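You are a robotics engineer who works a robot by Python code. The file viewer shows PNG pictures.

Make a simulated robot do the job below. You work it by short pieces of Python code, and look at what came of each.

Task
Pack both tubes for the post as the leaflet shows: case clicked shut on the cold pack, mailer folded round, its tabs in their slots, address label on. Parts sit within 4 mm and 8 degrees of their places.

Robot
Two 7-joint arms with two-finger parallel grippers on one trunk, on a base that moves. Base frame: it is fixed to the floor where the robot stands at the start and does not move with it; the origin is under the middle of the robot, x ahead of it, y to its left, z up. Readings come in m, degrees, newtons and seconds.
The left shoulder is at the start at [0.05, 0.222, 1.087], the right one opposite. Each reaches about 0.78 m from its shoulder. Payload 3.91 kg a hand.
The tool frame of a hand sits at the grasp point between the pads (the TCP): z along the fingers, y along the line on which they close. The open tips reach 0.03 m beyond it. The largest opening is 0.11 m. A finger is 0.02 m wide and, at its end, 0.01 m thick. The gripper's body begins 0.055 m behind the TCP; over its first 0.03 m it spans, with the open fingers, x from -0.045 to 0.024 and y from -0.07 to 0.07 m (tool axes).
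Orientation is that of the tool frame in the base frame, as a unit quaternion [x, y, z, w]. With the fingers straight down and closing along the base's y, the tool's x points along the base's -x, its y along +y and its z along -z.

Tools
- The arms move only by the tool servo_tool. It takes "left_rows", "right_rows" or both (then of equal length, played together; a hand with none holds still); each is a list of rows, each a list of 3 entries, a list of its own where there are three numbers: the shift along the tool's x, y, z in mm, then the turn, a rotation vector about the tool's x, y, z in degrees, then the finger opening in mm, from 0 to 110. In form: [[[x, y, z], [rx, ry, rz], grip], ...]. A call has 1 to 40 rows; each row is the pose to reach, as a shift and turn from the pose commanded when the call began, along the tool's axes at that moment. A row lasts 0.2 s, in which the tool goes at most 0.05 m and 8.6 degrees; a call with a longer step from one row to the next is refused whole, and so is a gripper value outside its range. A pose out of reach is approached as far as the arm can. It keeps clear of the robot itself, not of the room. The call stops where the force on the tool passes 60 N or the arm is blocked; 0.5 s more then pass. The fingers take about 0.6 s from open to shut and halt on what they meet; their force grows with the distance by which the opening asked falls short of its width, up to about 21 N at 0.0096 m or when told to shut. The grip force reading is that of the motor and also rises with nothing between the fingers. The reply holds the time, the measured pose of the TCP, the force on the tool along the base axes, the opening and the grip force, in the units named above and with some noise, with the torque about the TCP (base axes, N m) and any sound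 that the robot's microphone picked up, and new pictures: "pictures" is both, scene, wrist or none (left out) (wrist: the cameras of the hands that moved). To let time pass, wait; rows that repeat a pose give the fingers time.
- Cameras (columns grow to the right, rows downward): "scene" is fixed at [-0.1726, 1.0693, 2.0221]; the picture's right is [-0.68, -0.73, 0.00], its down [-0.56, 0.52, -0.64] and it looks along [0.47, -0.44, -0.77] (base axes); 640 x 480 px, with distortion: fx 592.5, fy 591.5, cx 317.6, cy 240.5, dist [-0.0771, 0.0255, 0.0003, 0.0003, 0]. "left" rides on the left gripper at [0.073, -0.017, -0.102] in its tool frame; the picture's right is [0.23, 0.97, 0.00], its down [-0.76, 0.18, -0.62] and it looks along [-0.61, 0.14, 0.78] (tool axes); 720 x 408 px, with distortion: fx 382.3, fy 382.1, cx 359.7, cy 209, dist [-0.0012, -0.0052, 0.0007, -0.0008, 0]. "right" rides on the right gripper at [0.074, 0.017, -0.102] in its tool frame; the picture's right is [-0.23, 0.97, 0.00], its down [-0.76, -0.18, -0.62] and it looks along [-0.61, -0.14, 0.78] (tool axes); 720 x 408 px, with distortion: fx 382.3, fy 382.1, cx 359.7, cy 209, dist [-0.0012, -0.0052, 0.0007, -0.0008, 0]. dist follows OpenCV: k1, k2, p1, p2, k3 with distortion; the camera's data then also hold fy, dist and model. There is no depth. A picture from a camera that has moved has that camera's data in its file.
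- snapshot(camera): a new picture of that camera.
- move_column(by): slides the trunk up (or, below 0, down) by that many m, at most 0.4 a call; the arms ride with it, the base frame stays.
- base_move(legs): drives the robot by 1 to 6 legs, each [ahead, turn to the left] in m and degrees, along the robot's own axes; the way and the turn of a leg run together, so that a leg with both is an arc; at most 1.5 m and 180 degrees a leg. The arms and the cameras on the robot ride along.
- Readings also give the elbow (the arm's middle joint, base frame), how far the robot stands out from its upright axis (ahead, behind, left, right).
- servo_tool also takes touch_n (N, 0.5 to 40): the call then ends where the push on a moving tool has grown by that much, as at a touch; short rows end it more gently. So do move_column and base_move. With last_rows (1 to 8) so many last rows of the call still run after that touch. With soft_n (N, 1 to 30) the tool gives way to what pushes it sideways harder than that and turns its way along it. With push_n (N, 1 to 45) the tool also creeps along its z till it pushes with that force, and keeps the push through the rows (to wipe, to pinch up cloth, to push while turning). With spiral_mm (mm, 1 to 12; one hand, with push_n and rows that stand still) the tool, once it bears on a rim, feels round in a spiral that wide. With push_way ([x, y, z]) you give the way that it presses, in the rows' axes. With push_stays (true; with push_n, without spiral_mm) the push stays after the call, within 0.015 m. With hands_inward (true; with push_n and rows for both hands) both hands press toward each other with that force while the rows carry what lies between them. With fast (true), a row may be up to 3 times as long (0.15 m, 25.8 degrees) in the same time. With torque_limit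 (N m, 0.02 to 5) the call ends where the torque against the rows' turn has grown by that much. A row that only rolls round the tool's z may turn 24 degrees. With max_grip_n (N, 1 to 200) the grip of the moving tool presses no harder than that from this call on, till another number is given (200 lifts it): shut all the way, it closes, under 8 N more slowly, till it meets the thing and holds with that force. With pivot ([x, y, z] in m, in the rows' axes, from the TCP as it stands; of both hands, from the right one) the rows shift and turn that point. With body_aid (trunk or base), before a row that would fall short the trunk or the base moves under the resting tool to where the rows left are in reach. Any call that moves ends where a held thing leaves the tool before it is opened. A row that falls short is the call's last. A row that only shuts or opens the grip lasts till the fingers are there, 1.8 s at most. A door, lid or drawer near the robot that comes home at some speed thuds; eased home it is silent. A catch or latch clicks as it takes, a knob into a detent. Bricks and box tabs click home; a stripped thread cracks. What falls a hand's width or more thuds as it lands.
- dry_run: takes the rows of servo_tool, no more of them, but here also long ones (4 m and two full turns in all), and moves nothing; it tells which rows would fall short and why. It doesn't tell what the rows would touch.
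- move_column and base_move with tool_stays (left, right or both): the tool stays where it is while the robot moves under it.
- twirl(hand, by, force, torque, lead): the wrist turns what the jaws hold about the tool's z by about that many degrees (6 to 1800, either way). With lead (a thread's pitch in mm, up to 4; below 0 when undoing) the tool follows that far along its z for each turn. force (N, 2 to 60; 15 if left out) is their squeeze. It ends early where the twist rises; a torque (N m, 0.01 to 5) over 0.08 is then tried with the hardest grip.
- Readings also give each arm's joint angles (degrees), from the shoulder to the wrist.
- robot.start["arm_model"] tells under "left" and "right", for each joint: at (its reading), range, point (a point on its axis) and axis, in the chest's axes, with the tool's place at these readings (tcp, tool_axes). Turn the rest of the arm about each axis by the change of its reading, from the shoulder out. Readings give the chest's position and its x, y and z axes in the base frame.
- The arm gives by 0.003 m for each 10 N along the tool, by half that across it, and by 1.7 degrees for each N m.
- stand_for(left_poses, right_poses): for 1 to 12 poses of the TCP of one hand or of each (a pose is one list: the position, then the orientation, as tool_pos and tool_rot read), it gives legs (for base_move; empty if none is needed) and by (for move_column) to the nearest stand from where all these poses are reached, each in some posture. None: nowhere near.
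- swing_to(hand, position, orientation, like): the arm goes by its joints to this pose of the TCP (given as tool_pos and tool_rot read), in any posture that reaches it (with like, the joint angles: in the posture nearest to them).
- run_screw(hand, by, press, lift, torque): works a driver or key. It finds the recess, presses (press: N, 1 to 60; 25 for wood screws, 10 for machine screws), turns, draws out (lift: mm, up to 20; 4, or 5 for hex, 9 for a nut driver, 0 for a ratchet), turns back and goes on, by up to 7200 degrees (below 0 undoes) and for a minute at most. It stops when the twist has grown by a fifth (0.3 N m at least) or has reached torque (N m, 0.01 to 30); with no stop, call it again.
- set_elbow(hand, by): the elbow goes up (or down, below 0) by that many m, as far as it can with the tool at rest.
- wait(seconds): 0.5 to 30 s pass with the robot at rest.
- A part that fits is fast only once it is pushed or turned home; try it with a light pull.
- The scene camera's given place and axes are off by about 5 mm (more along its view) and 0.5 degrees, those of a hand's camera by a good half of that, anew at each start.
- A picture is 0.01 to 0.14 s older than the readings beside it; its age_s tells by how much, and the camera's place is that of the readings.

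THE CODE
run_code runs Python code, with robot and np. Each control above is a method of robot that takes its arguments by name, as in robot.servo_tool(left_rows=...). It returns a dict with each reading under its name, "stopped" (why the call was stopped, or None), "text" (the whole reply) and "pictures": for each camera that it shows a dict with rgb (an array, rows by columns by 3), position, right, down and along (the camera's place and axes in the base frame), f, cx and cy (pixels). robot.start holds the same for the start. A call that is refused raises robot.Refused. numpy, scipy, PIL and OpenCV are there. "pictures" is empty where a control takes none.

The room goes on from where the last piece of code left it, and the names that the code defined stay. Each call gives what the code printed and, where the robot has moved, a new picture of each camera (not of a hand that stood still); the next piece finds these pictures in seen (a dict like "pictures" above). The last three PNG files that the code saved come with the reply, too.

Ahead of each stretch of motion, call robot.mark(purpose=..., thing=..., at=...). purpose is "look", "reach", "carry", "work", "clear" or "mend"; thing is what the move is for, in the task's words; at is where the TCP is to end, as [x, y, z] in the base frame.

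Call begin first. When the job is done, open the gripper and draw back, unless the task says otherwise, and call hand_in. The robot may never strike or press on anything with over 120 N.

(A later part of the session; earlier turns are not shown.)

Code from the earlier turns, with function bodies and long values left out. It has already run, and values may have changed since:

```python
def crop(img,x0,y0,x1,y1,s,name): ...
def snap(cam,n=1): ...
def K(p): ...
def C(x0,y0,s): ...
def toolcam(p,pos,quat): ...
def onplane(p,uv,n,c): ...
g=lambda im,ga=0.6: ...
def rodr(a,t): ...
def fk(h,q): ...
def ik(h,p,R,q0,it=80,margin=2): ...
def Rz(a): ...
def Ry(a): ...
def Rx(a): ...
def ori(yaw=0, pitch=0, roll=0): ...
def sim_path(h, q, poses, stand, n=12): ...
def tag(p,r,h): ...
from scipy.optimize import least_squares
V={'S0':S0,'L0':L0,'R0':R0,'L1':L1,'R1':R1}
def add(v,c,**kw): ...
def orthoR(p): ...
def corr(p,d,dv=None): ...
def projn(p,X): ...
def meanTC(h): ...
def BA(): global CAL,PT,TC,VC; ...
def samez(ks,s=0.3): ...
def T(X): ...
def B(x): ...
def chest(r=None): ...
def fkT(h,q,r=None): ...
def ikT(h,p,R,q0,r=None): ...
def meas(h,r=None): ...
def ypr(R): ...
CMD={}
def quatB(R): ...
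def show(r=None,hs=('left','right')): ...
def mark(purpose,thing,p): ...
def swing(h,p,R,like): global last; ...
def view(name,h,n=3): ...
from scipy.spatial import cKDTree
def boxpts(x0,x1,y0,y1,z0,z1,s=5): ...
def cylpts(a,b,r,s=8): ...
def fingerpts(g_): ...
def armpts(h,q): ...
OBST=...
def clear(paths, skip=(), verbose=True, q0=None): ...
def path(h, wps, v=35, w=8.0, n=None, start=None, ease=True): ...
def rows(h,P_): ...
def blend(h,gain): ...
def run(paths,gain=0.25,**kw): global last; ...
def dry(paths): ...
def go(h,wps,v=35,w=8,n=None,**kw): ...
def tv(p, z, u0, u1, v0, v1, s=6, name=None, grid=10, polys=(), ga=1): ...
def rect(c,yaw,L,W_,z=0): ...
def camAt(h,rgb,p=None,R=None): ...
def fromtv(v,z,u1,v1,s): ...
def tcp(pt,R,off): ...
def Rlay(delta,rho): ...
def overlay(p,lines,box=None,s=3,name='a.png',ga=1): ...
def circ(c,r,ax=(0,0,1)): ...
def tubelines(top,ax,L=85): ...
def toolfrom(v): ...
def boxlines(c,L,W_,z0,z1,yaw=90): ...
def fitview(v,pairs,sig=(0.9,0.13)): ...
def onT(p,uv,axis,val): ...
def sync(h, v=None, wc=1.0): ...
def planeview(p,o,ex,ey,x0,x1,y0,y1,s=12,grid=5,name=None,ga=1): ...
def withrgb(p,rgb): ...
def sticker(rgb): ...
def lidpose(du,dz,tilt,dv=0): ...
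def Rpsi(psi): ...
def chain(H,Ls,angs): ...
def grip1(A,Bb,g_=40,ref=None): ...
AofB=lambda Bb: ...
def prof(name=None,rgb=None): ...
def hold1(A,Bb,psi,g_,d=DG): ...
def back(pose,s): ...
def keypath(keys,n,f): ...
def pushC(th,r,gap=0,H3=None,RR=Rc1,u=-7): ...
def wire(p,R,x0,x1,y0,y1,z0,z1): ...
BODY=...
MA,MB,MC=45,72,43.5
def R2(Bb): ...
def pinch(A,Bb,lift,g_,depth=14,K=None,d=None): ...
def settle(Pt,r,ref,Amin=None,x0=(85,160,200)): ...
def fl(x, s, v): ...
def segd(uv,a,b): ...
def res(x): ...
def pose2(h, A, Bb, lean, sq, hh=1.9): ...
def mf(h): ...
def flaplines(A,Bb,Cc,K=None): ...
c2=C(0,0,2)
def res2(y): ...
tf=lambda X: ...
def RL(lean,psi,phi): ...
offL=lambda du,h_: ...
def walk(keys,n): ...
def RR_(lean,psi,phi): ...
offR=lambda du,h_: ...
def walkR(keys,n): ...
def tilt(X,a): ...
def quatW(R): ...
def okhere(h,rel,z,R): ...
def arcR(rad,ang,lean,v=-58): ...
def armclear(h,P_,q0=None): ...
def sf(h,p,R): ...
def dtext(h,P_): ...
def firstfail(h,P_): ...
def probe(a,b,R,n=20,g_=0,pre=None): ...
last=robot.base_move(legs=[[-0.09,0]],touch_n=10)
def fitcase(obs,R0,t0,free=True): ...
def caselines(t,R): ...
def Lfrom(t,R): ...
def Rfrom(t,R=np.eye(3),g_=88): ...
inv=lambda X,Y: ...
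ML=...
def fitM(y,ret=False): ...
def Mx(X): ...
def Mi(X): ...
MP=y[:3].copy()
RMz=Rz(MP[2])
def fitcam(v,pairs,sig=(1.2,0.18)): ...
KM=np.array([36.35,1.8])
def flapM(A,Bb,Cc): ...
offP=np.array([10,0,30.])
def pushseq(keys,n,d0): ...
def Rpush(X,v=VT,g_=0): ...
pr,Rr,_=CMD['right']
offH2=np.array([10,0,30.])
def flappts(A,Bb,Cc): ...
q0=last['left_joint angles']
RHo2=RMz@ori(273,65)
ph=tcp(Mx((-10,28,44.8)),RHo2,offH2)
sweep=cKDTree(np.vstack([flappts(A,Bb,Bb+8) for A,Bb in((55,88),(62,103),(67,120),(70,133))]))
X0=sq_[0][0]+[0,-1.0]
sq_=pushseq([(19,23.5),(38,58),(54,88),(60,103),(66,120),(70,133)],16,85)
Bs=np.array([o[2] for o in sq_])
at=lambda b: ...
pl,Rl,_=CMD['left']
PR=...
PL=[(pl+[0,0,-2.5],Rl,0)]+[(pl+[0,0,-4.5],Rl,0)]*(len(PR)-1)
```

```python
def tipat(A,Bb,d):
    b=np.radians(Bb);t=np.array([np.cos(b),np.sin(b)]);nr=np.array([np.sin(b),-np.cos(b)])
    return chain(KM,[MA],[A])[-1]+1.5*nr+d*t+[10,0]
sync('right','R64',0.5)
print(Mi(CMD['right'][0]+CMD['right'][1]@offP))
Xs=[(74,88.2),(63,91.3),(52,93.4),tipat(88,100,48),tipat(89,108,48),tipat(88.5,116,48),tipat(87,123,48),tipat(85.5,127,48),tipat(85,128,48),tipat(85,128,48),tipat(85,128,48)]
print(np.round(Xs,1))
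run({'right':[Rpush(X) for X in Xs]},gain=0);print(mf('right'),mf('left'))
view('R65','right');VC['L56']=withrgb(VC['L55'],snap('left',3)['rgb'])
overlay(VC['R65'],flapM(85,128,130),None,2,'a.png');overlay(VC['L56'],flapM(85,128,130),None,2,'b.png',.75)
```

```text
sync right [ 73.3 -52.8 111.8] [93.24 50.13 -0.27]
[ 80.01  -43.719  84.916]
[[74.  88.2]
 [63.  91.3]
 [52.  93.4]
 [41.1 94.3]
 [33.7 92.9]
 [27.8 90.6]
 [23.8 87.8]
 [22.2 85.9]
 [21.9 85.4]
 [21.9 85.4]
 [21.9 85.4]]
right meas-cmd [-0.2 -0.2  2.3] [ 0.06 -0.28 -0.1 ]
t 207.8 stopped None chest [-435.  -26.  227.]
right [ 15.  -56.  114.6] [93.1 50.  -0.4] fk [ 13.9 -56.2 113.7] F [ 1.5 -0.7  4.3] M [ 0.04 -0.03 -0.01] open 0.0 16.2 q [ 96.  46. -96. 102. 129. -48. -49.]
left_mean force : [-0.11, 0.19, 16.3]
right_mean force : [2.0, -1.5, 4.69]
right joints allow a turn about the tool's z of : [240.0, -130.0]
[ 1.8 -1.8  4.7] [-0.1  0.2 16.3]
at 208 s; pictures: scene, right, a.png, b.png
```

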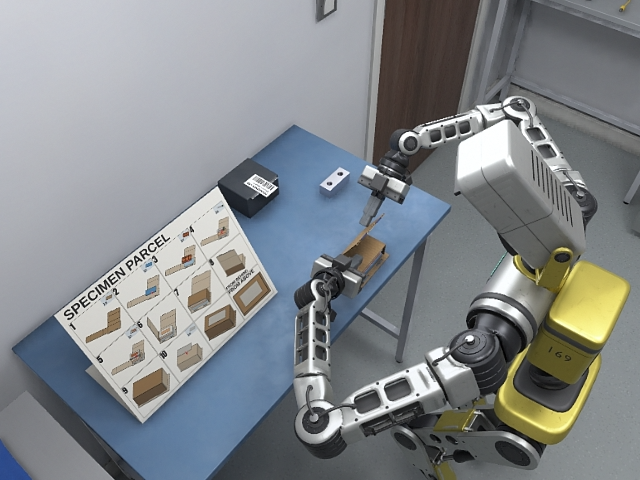

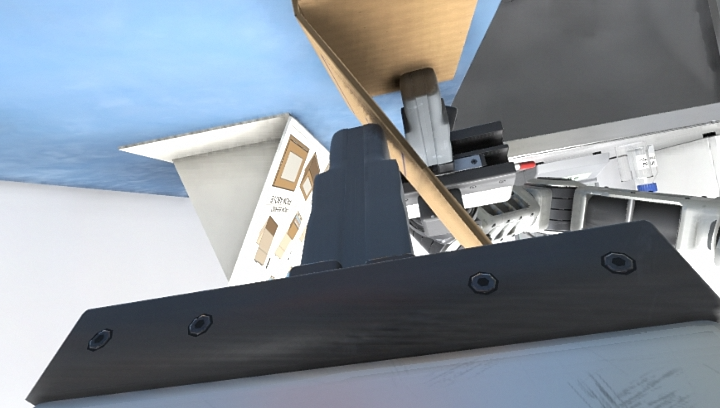

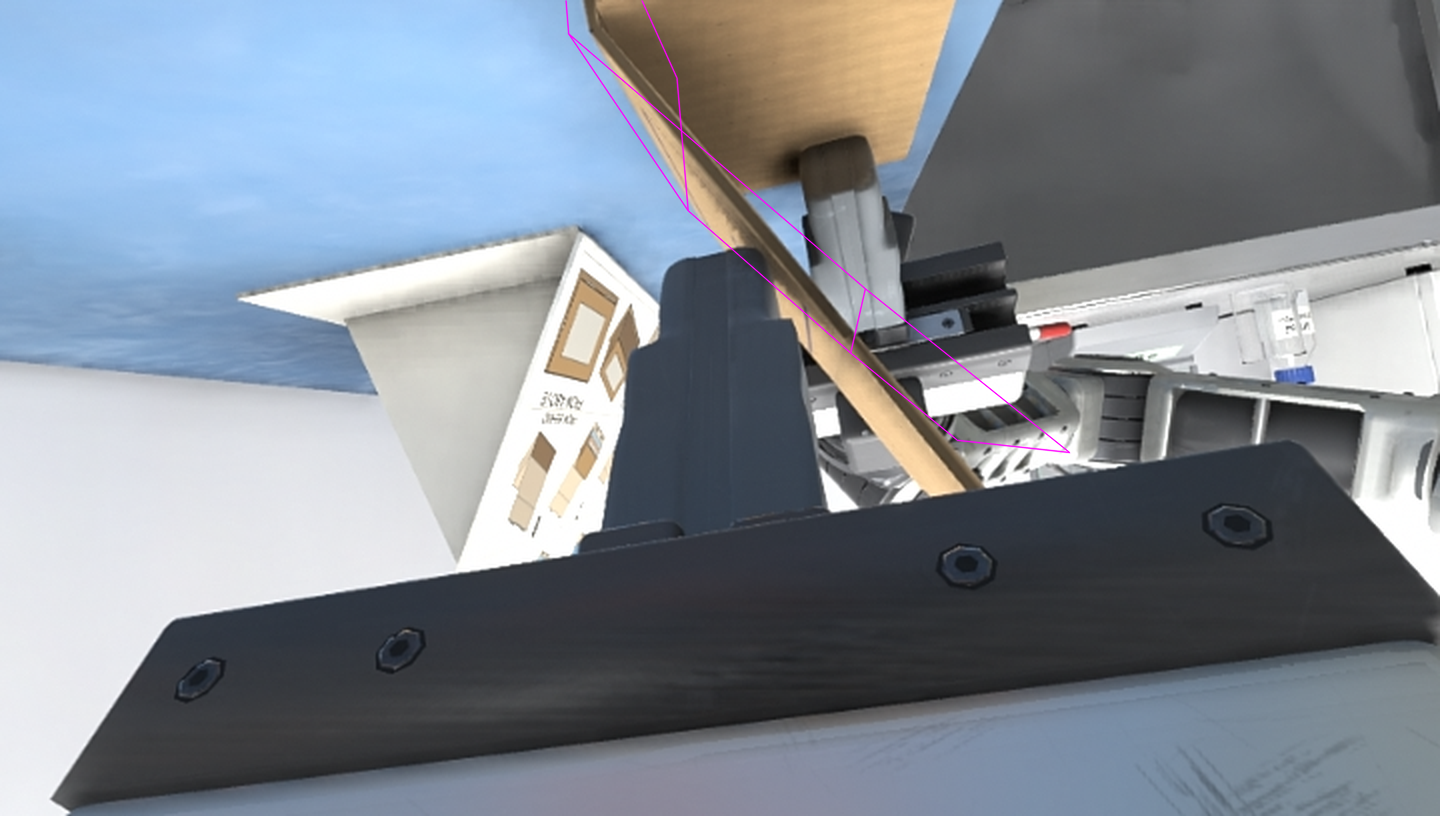

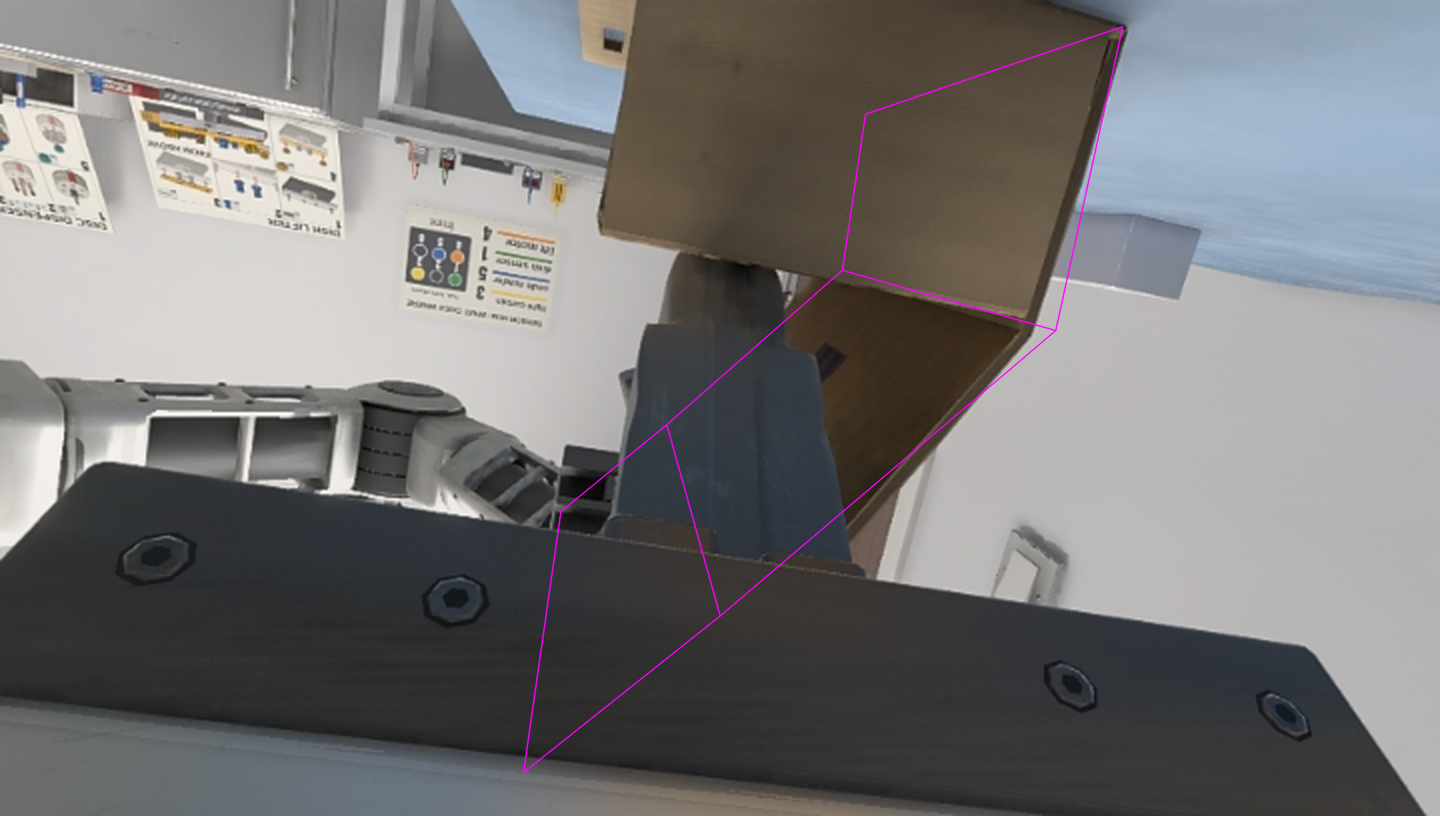

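```python
pl,Rl,_=CMD['left']
Xs=[tipat(90,b,46)+[-.5,-2.3] for b in(123,125,126,126,126,126)]
PL=[(pl+[0,0,z],Rl,0) for z in(2,6,10,11.5,11.5,11.5)]
run({'right':[Rpush(X,-44.8) for X in Xs],'left':PL},gain=0);print(mf('right'),mf('left'))
view('R66','right');view('L57','left')
overlay(VC['R66'],flapM(90,126,126),None,2,'a.png');overlay(VC['L57'],flapM(90,126,126)+[Mx(l) for l in boxlines((0,0),120,67.6,1.8,44.8)],None,2,'b.png',.75)
```

```text
right meas-cmd [ 0.6 -0.7  2.4] [ 0.2  -0.22 -0.05]
left meas-cmd [ 0.  -1.   0.4] [ 0.19 -0.25  0.06]
t 209.1 stopped None chest [-434.  -25.  227.]
right [ 14.  -57.4 111.9] [93.  50.2 -0.4] fk [ 13.1 -55.9 112.3] F [2.2 1.2 4.4] M [ 0.14  0.04 -0.07] open 0.0 16.3 q [ 96.  46. -96. 103. 129. -48. -49.]
left [-23.3  52.9  69.4] [-84.7  64.8   0.6] fk [-23.7  54.1  68.8] F [ 0.6  0.5 -0.1] M [0.01 0.04 0.  ] open 0.0 16.6 q [ 66.  56. -76. 112. -56.  40. 124.]
left_mean force : [-0.01, -0.13, 0.14]
right_mean force : [1.16, 0.78, 4.72]
left joints allow a turn about the tool's z of : [300.0, -120.0]
right joints allow a turn about the tool's z of : [240.0, -130.0]
[1.3 0.6 4.7] [-0.  -0.1  0.1]
at 209 s; pictures: scene, a.png, b.png
```

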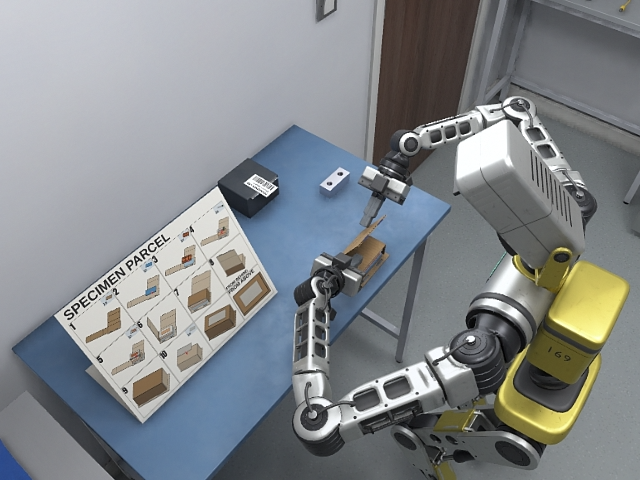

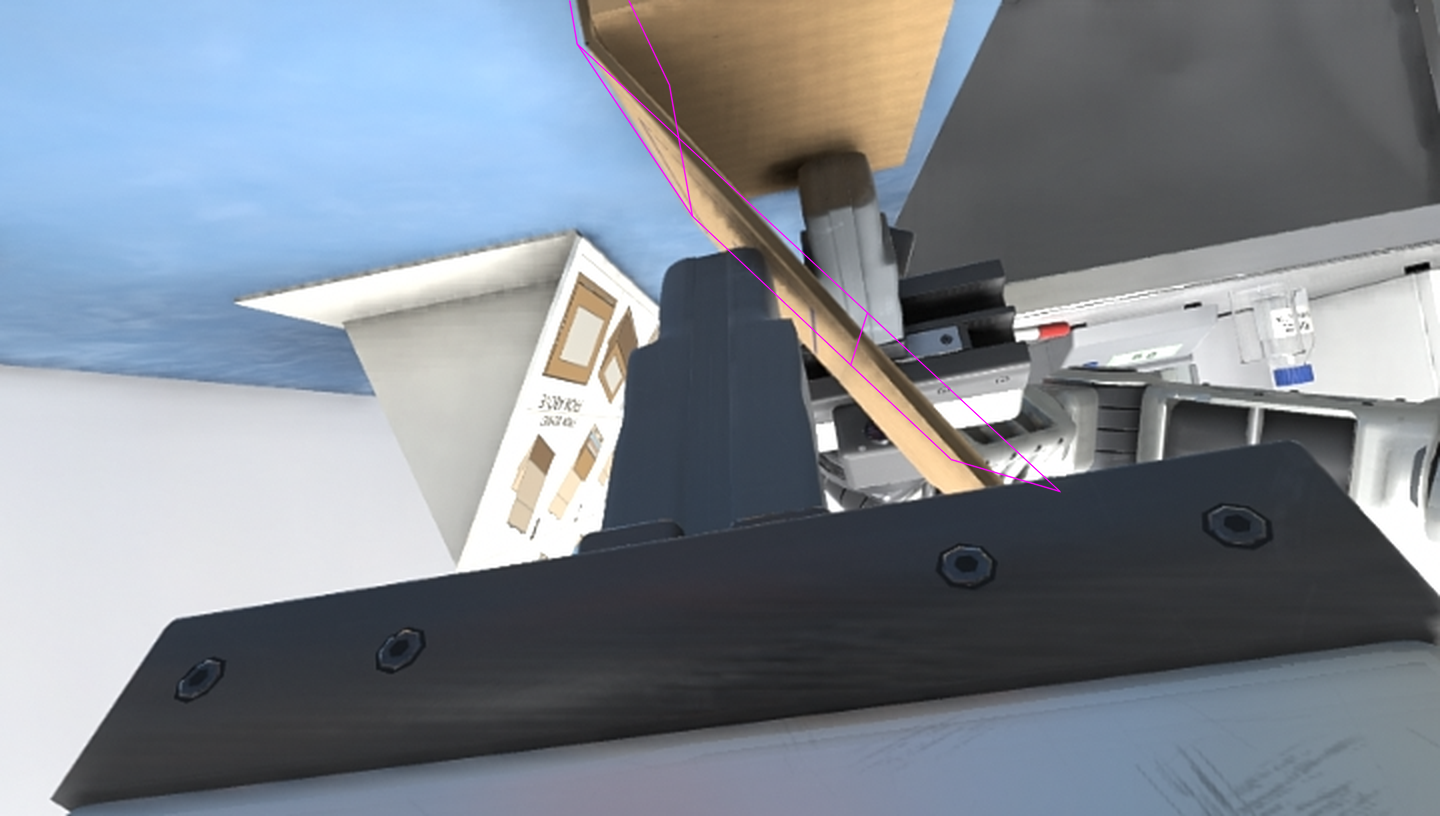

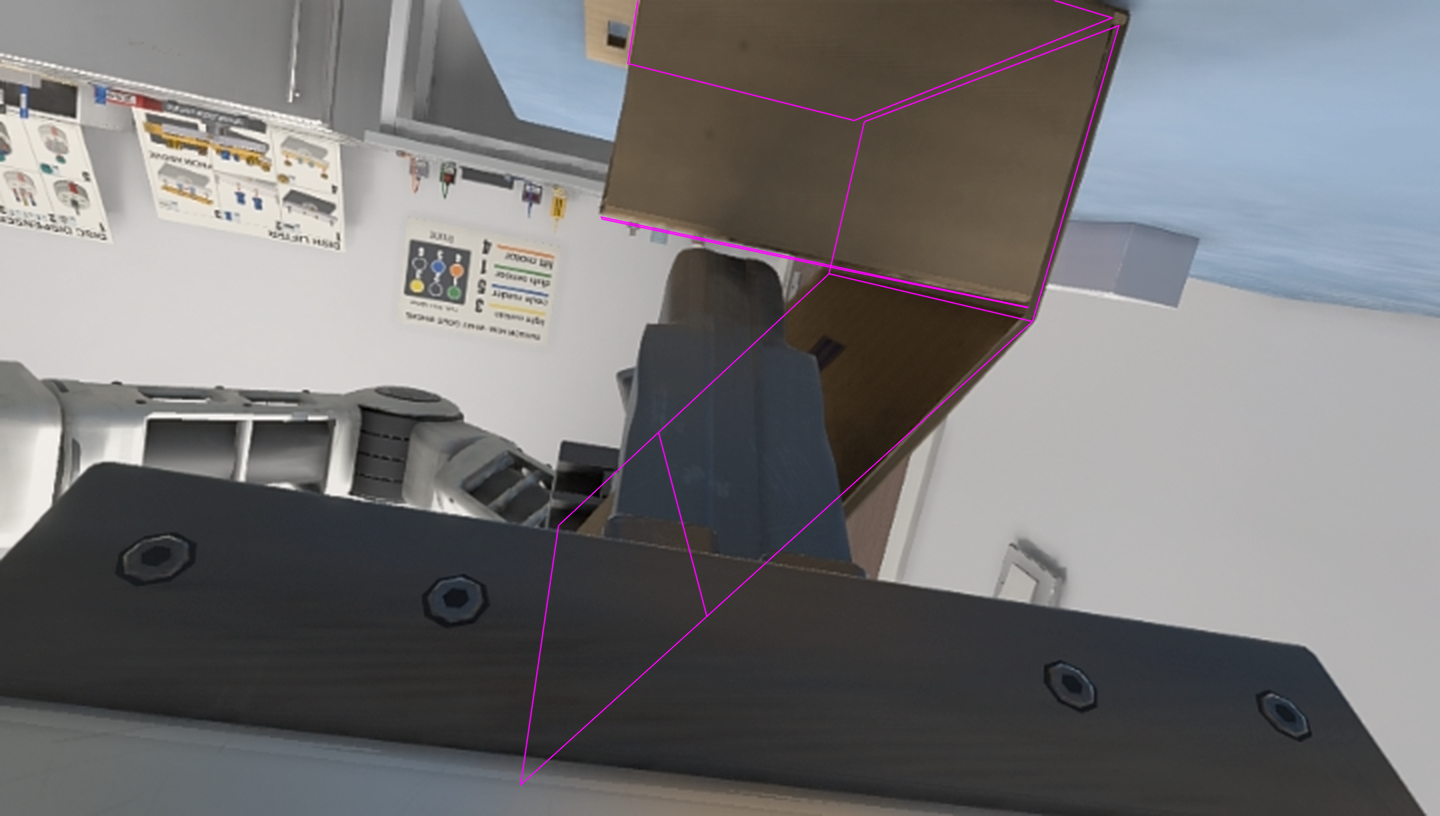

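```python
sync('left','L57');pl,Rl,_=CMD['left']
RS=RMz@ori(270,42);offS=np.array([10,0,30.])
def Lsq(un,uf,z,v=33,extra=0):return (tcp(Mx(((un+uf)/2,v,z)),RS,offS),RS,uf-un-extra)
PL=path('left',[(pl+RMz@[0,20,2],Rl,0),(pl+RMz@[-1,46,5],RMz@ori(272,60),0)],n=4,ease=False)
PL+=path('left',[Lsq(-66.5,41.5,57,82)],n=6,start=PL[-1],ease=False);PL=PL[:4]+[(p,R,108) for p,R,_ in PL[4:]]
PL+=path('left',[Lsq(-66.5,41.5,53)],n=5,start=PL[-1])
PR=[tuple(CMD['right'])]*3+[Rpush(tipat(90,b,d)+[-.4,dz],-44.5) for b,d,dz in((129,45.5,-2.3),(137,45.3,-2.4),(147,45,-2.5),(157,44.8,-2.6),(167,44.6,-2.7),(175,44.5,-2.8),(180,44.5,-3.5),(180,44.5,-5))]
PR+=[PR[-1]]*(len(PL)-len(PR))
OBST['flap']=flappts(90,180,180);clear({'left':PL,'right':PR},skip=('table','stack'));dry({'left':PL,'right':PR})
run({'left':PL,'right':PR},gain=0)
view('R67','right');view('L58','left')
overlay(VC['R67'],flapM(90,180,180),None,2,'a.png');overlay(VC['L58'],flapM(90,180,180)+[Mx(l) for l in boxlines((0,0),120,67.6,1.8,44.8)],None,2,'b.png',.75)
```

```text
sync left [-23.3  53.8  68.8] [-84.6   64.82   0.46]
{'l -ikerr': (-0.2, 13), 'l fing/flap': (1.7, 0), 'l body/table': (22.8, 0), 'r -ikerr': (-0.2, 5), 'r fing/table': (45.8, 10), 'r fing/flap': (1.0, 14)} {'left': [83.0, 48.0, -82.0, 111.0, -73.0, 57.0, 148.0], 'right': [92.0, 48.0, -99.0, 107.0, 125.0, -43.0, -50.0]}
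every row is in reach
left meas-cmd [ 0.2 -0.1  0.7] [-0.32  0.16  0.18]
right meas-cmd [-0.1 -1.1  5.1] [ 0.42 -0.22  0.12]
t 212.4 stopped None chest [-434.  -25.  227.]
left [-24.1  48.5  82.7] [-86.8  42.3  -0.2] fk [-24.7  49.6  81.4] F [ 0.2 -0.5  0.6] M [-0.04  0.03  0.  ] open 0.1079 0.0 q [ 82.  48. -81. 111. -73.  58. 148.]
right [ -5.2 -58.5  75.3] [93.2 50.4 -0.4] fk [ -5.8 -56.3  74.7] F [-0.1  0.7  9.2] M [ 0.15 -0.    0.01] open 0.0 15.8 q [ 92.  48. -98. 107. 125. -43. -49.]
left joints allow a turn about the tool's z of : [320.0, -70.0]
right joints allow a turn about the tool's z of : [250.0, -130.0]
at 212 s; pictures: scene, right, left, a.png, b.png
```

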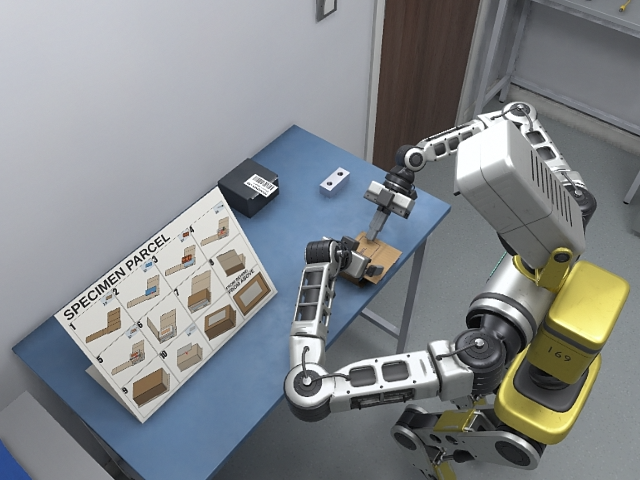

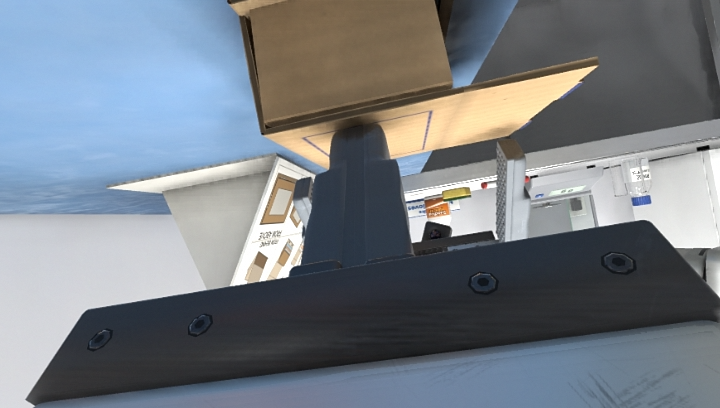

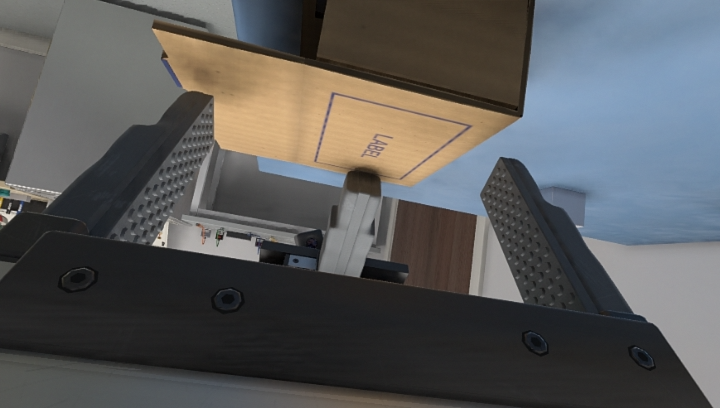

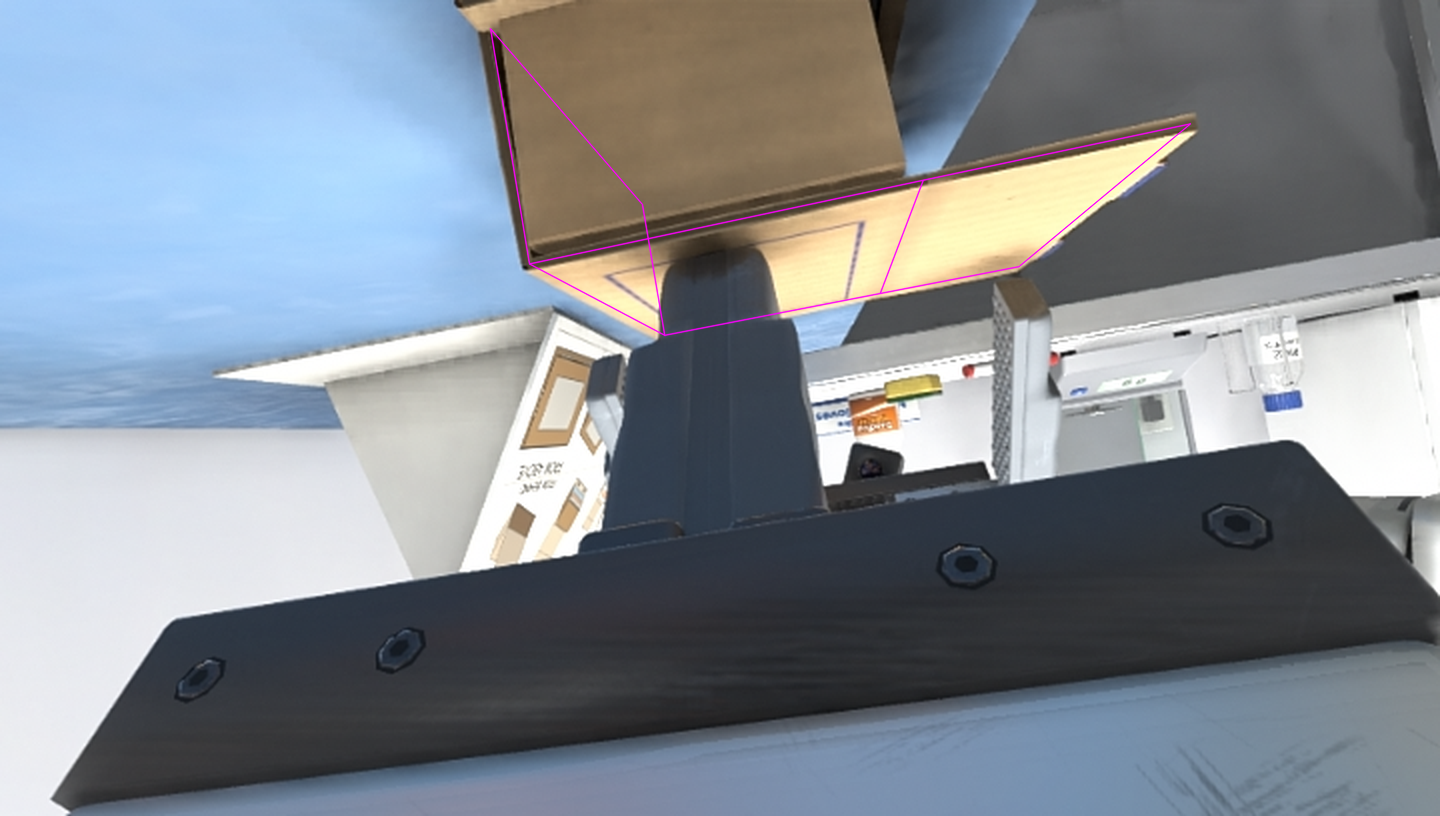

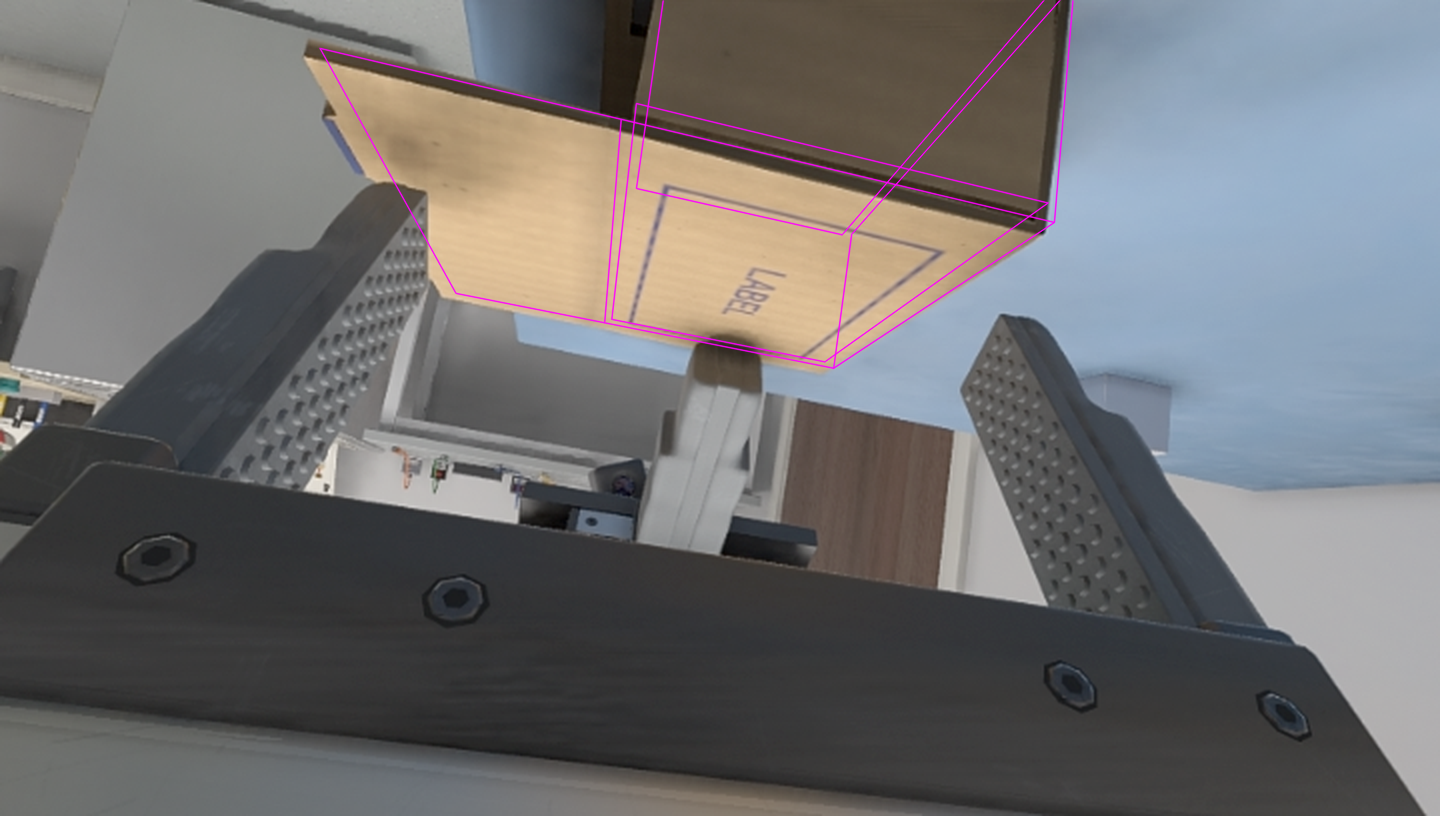

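```python
def fitMP(obs,sig=(0.9,0.15),prior=(2,2,1.0)):
    global MP,RMz
    names=list(obs);MP0=MP.copy()
    def f(y):
        o=[]
        for i,v in enumerate(names):
            d=y[3+6*i:9+6*i];VC[v]=corr(V[v],CAL[V[v]['h']],d);X=np.array([ML[k] if isinstance(k,str) else k for k,_ in obs[v]],float)@Rz(y[2]).T+[y[0],y[1],0]
            o+=[((projn(VC[v],B(X))-[u for _,u in obs[v]])/.6).ravel(),d[:3]/sig[0],d[3:]/sig[1]]
        return np.concatenate(o+[(y[:3]-MP0)/prior])
    s=least_squares(f,np.r_[MP0,np.zeros(6*len(names))]);print(f(s.x).round(1));MP=s.x[:3].copy();RMz=Rz(MP[2]);print('MP',MP0.round(2),'->',MP.round(2))
fitMP({'L58':[((-79.6,58.1,48.3),c2(305,55)),((35.9,58.1,48.3),c2(1042,235)),((35.9,-58.1,48.3),c2(825,372)),((-79.6,-58.1,48.3),c2(440,297)),('s1o',c2(629,33))],
       'R67':[((35.9,-58.1,46.8),c2(529,262)),((36.35,-58.1,3.3),c2(488,33)),((-79.6,-58.1,48.3),c2(1197,129)),((-79.6,58.1,48.3),c2(1022,270))]})
for v in('L58','R67'):p,R=toolfrom(v);print(v,p.round(1),ypr(R).round(2),'tip',Mi(p+R@[10,0,30]).round(1),'cmd',CMD[V[v]['h']][0].round(1))
for uv in((665,186),(942,252)):print('label field',Mi(onT(VC['L58'],c2(*uv),2,48.3)).round(1))
for uv in((607,277),(863,223)):print('label field',Mi(onT(VC['R67'],c2(*uv),2,48.3)).round(1))
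```

```text
[ -2.5 -11.8   7.   -6.1  -0.1 -23.4   3.6 -27.3  -9.6  79.7   0.8   0.8  -8.5 -26.7  -5.3   3.6   0.5  -0.    0.3  -0.7   1.2   0.3  -3.1   0.7  -1.   -0.4
  -0.   -0.3   1.2  -2.4   0.3  -0.9  -1. ]
MP [-9.59  3.55  2.82] -> [-9.05  1.83  1.8 ]
L58 [-22.4  47.   83.5] [-86.38  46.33  -0.12] tip [-11.5  30.8  55.6] cmd [-24.3  48.5  82. ]
R67 [ -2.9 -59.3  75.2] [92.62 50.34 -0.14] tip [  4.  -44.6  48.4] cmd [ -5.1 -57.4  70.2]
label field [-26.1  37.2  48.3]
label field [27.2 37.2 48.3]
label field [ 26.3 -41.4  48.3]
label field [-25.5 -42.1  48.3]
at 212 s; pictures: none, as the robot has not moved
```

```python
MP=np.array([-9.59,3.55,2.82])
fitMP({'L58':[((-79.6,58.1,48.3),c2(305,55)),((35.9,58.1,48.3),c2(1042,235)),((35.9,-58.1,48.3),c2(825,372)),((-79.6,-58.1,48.3),c2(440,297))],
       'R67':[((35.9,-58.1,46.8),c2(529,262)),((36.35,-58.1,3.3),c2(488,33)),((-79.6,-58.1,48.3),c2(1197,129)),((-79.6,58.1,48.3),c2(1022,270))]})
for v in('L58','R67'):p,R=toolfrom(v);print(v,p.round(1),ypr(R).round(2),'tip',Mi(p+R@[10,0,30]).round(1),'cmd',CMD[V[v]['h']][0].round(1))
for uv in((665,186),(942,252)):print('label field',Mi(onT(VC['L58'],c2(*uv),2,48.3)).round(1))
for uv in((607,277),(863,223)):print('label field',Mi(onT(VC['R67'],c2(*uv),2,48.3)).round(1))
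print(Mi(onT(VC['L58'],c2(629,33),2,3.3)))
```

```text
[-0.7  0.3  0.3 -0.9 -1.8  0.9  3.  -0.1  1.  -0.3 -0.6 -0.2  0.1  2.   0.2 -0.1  0.4 -0.2  0.5  0.1 -1.6  0.2 -1.   0.5  0.  -0.   0.6 -1.  -0.  -0.3 -0.5]
MP [-9.59  3.55  2.82] -> [-9.68  2.87  2.36]
L58 [-23.   47.5  82. ] [-86.62  42.28  -0.12] tip [-11.4  32.3  53. ] cmd [-24.3  48.5  82. ]
R67 [ -3.2 -58.5  75.4] [92.93 50.36 -0.28] tip [  3.9 -44.9  48.5] cmd [ -5.1 -57.4  70.2]
label field [-25.9  43.7  48.3]
label field [25.5 43.2 48.3]
label field [ 26.3 -41.2  48.3]
label field [-25.7 -41.9  48.3]
[-38.328  16.811   3.3  ]
at 212 s; pictures: none, as the robot has not moved
```

```python
MP=np.array([-9.65,3.1,2.55]);RMz=Rz(MP[2])
p,R=toolfrom('L58');CMD['left']=[p,R,108];RS=RMz@ori(270,42)
def nearpad(th,lift=0,r=30.5):
    c=np.radians(180+th);return np.array([-36.0,46.8+lift])+r*np.array([np.cos(c),np.sin(c)])+1.5*np.array([np.sin(c),-np.cos(c)])
PL=[]
for th,op in((0,108),(9,108),(19,108),(29,104.5),(39,101),(48,97.5),(56,94),(62,90.5),(62,90.5),(62,90.5)):
    n_=nearpad(th);lead=min(1,th/15);un=n_[0]+0.8*lead*np.sin(np.radians(th));PL.append(Lsq(un,un+op,n_[1]-2*lead*np.cos(np.radians(th))));print(th,round(un,1),round(un+op,1),round(n_[1],1))
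mark('work','mailer flap 2 end panel and tabs',Lsq(-37.7,37.8,15)[0])
run({'left':PL},gain=0);print(mf('left'),mf('right'))
view('L59','left');VC['R68']=withrgb(VC['R67'],snap('right',3)['rgb'])
overlay(VC['R68'],flapM(90.4,180,242),None,2,'a.png');overlay(VC['L59'],flapM(90.4,180,242),None,2,'b.png',.65)
```

```text
0 -66.5 41.5 48.3
9 -66.3 41.7 43.5
19 -65.1 42.9 38.3
29 -63.0 41.5 33.3
39 -60.1 40.9 28.8
48 -56.9 40.6 25.1
56 -53.6 40.4 22.4
62 -50.9 39.6 20.6
62 -50.9 39.6 20.6
62 -50.9 39.6 20.6
left meas-cmd [-2.2 -0.9  2.4] [ 0.08  0.33 -0.41]
t 214.5 stopped None chest [-435.  -26.  227.]
left [-19.6  47.5  51. ] [-87.6  41.9  -0.4] fk [-20.1  48.3  50.7] F [-1.2  0.9  5.1] M [-0.06  0.23 -0.04] open 0.091 1.8 q [ 78.  47. -82. 109. -74.  56. 144.]
left_mean force : [-1.21, 0.61, 6.05]
right_mean force : [-0.48, -0.08, 7.86]
left joints allow a turn about the tool's z of : [310.0, -30.0]
[-1.1  0.8  6. ] [-0.5 -0.   7.9]
at 215 s; pictures: scene, left, a.png, b.png
```

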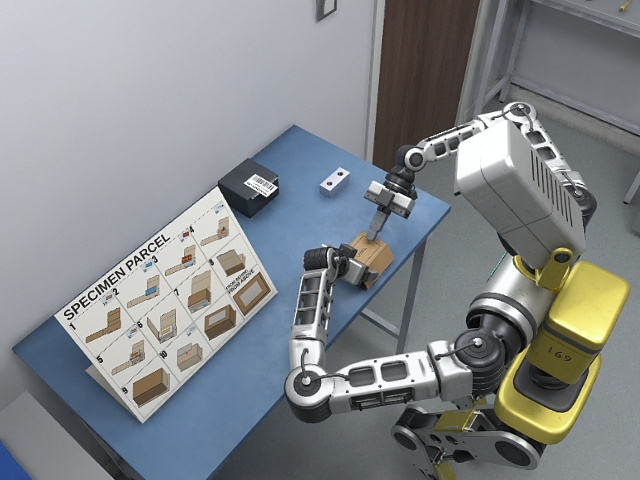

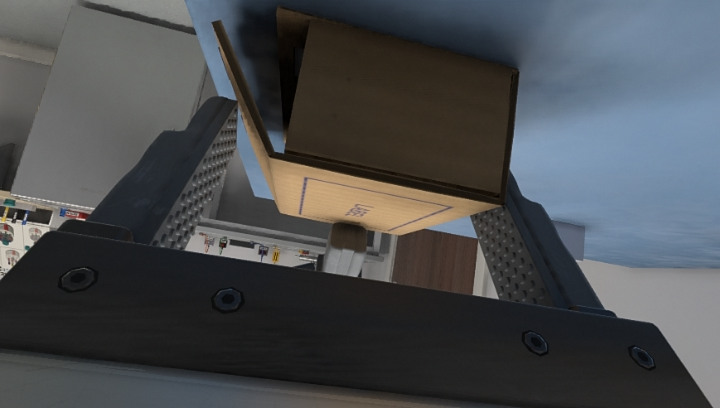

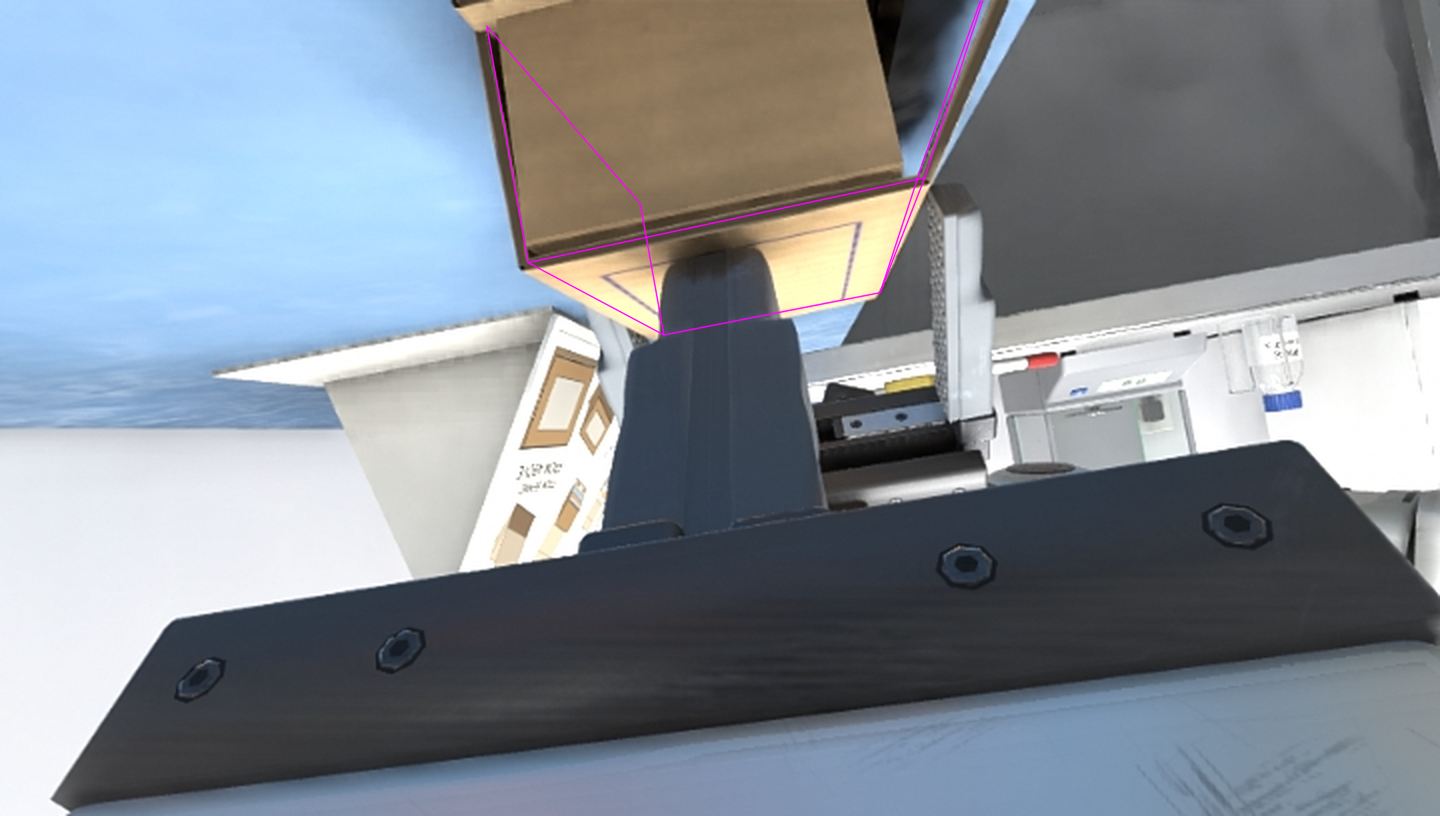

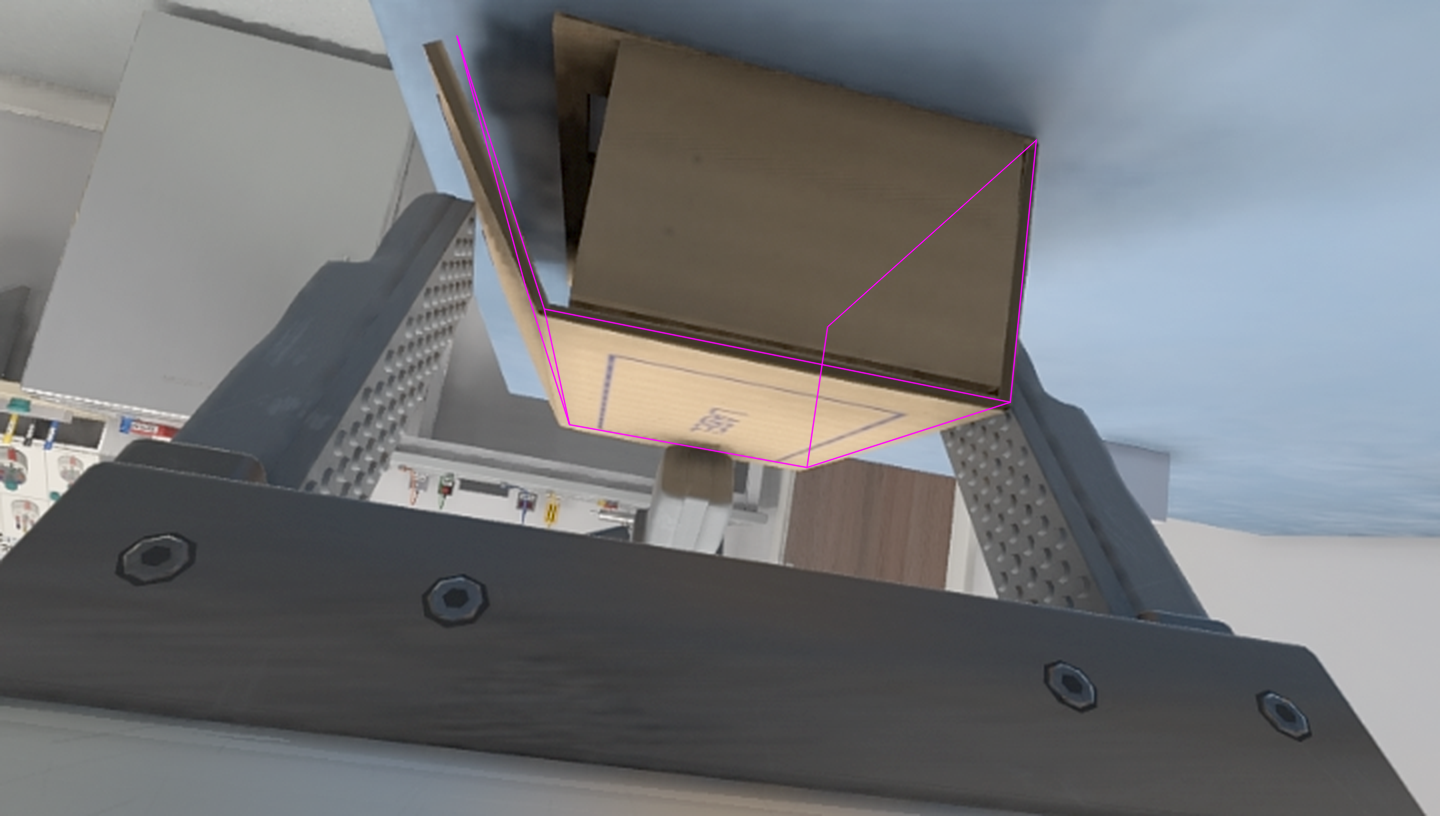

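```python
pr,Rr,_=CMD['right']
PR=[(pr+[0,0,z],Rr,0) for z in(3,5.5,7,7.3,7.3,7.3,7.3,7.3,7.3,7.3)]
PL=[]
for uc,op,z in((-6.3,90.5,21.3),(-6.3,87,22.3),(-5,83,22.3),(-3.3,79,22.3),(-1.5,75,22.3),(-0.2,71,22.3),(-0.1,71,22.3),(-0.1,71,22.3),(-0.1,71,22.3),(-0.1,71,22.3)):
    p,R,_=Lsq(uc-1,uc+1,z);PL.append((p,R,op))
run({'left':PL,'right':PR},gain=0);print(mf('left'),mf('right'))
view('L60','left',5);view('R69','right')
overlay(VC['R69'],flapM(90.2,176,270),None,2,'a.png');overlay(VC['L60'],flapM(90.2,176,270),None,2,'b.png',.65)
crop(g(V['L60']['rgb'],.5),220,0,360,180,6,'c.png')
```

```text
left meas-cmd [-0.4 -0.1 -1.9] [ 0.25  0.24 -0.64]
right meas-cmd [ 0.2  0.4 -0.8] [-0.18 -0.02 -0.07]
t 216.6 stopped None chest [-434.  -26.  228.]
left [-12.2  48.5  49.4] [-87.9  41.7  -0.3] fk [-13.   49.1  51.8] F [-0.9 -0.4  0.1] M [-0.05  0.08 -0.12] open 0.0746 7.0 q [ 78.  46. -82. 107. -74.  56. 143.]
right [ -4.9 -57.   76.7] [92.8 49.8 -0. ] fk [ -5.3 -58.1  77.6] F [0.8 0.2 1.6] M [ 0.02 -0.    0.02] open 0.0 17.0 q [ 92.  48. -98. 107. 124. -44. -48.]
left_mean force : [-0.09, 0.19, -0.77]
right_mean force : [0.1, 0.02, 0.97]
left joints allow a turn about the tool's z of : [310.0, -30.0]
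right joints allow a turn about the tool's z of : [250.0, -130.0]
[-0.1  0.2 -0.8] [0.1 0.  1. ]
at 217 s; pictures: scene, left, a.png, b.png, c.png
```

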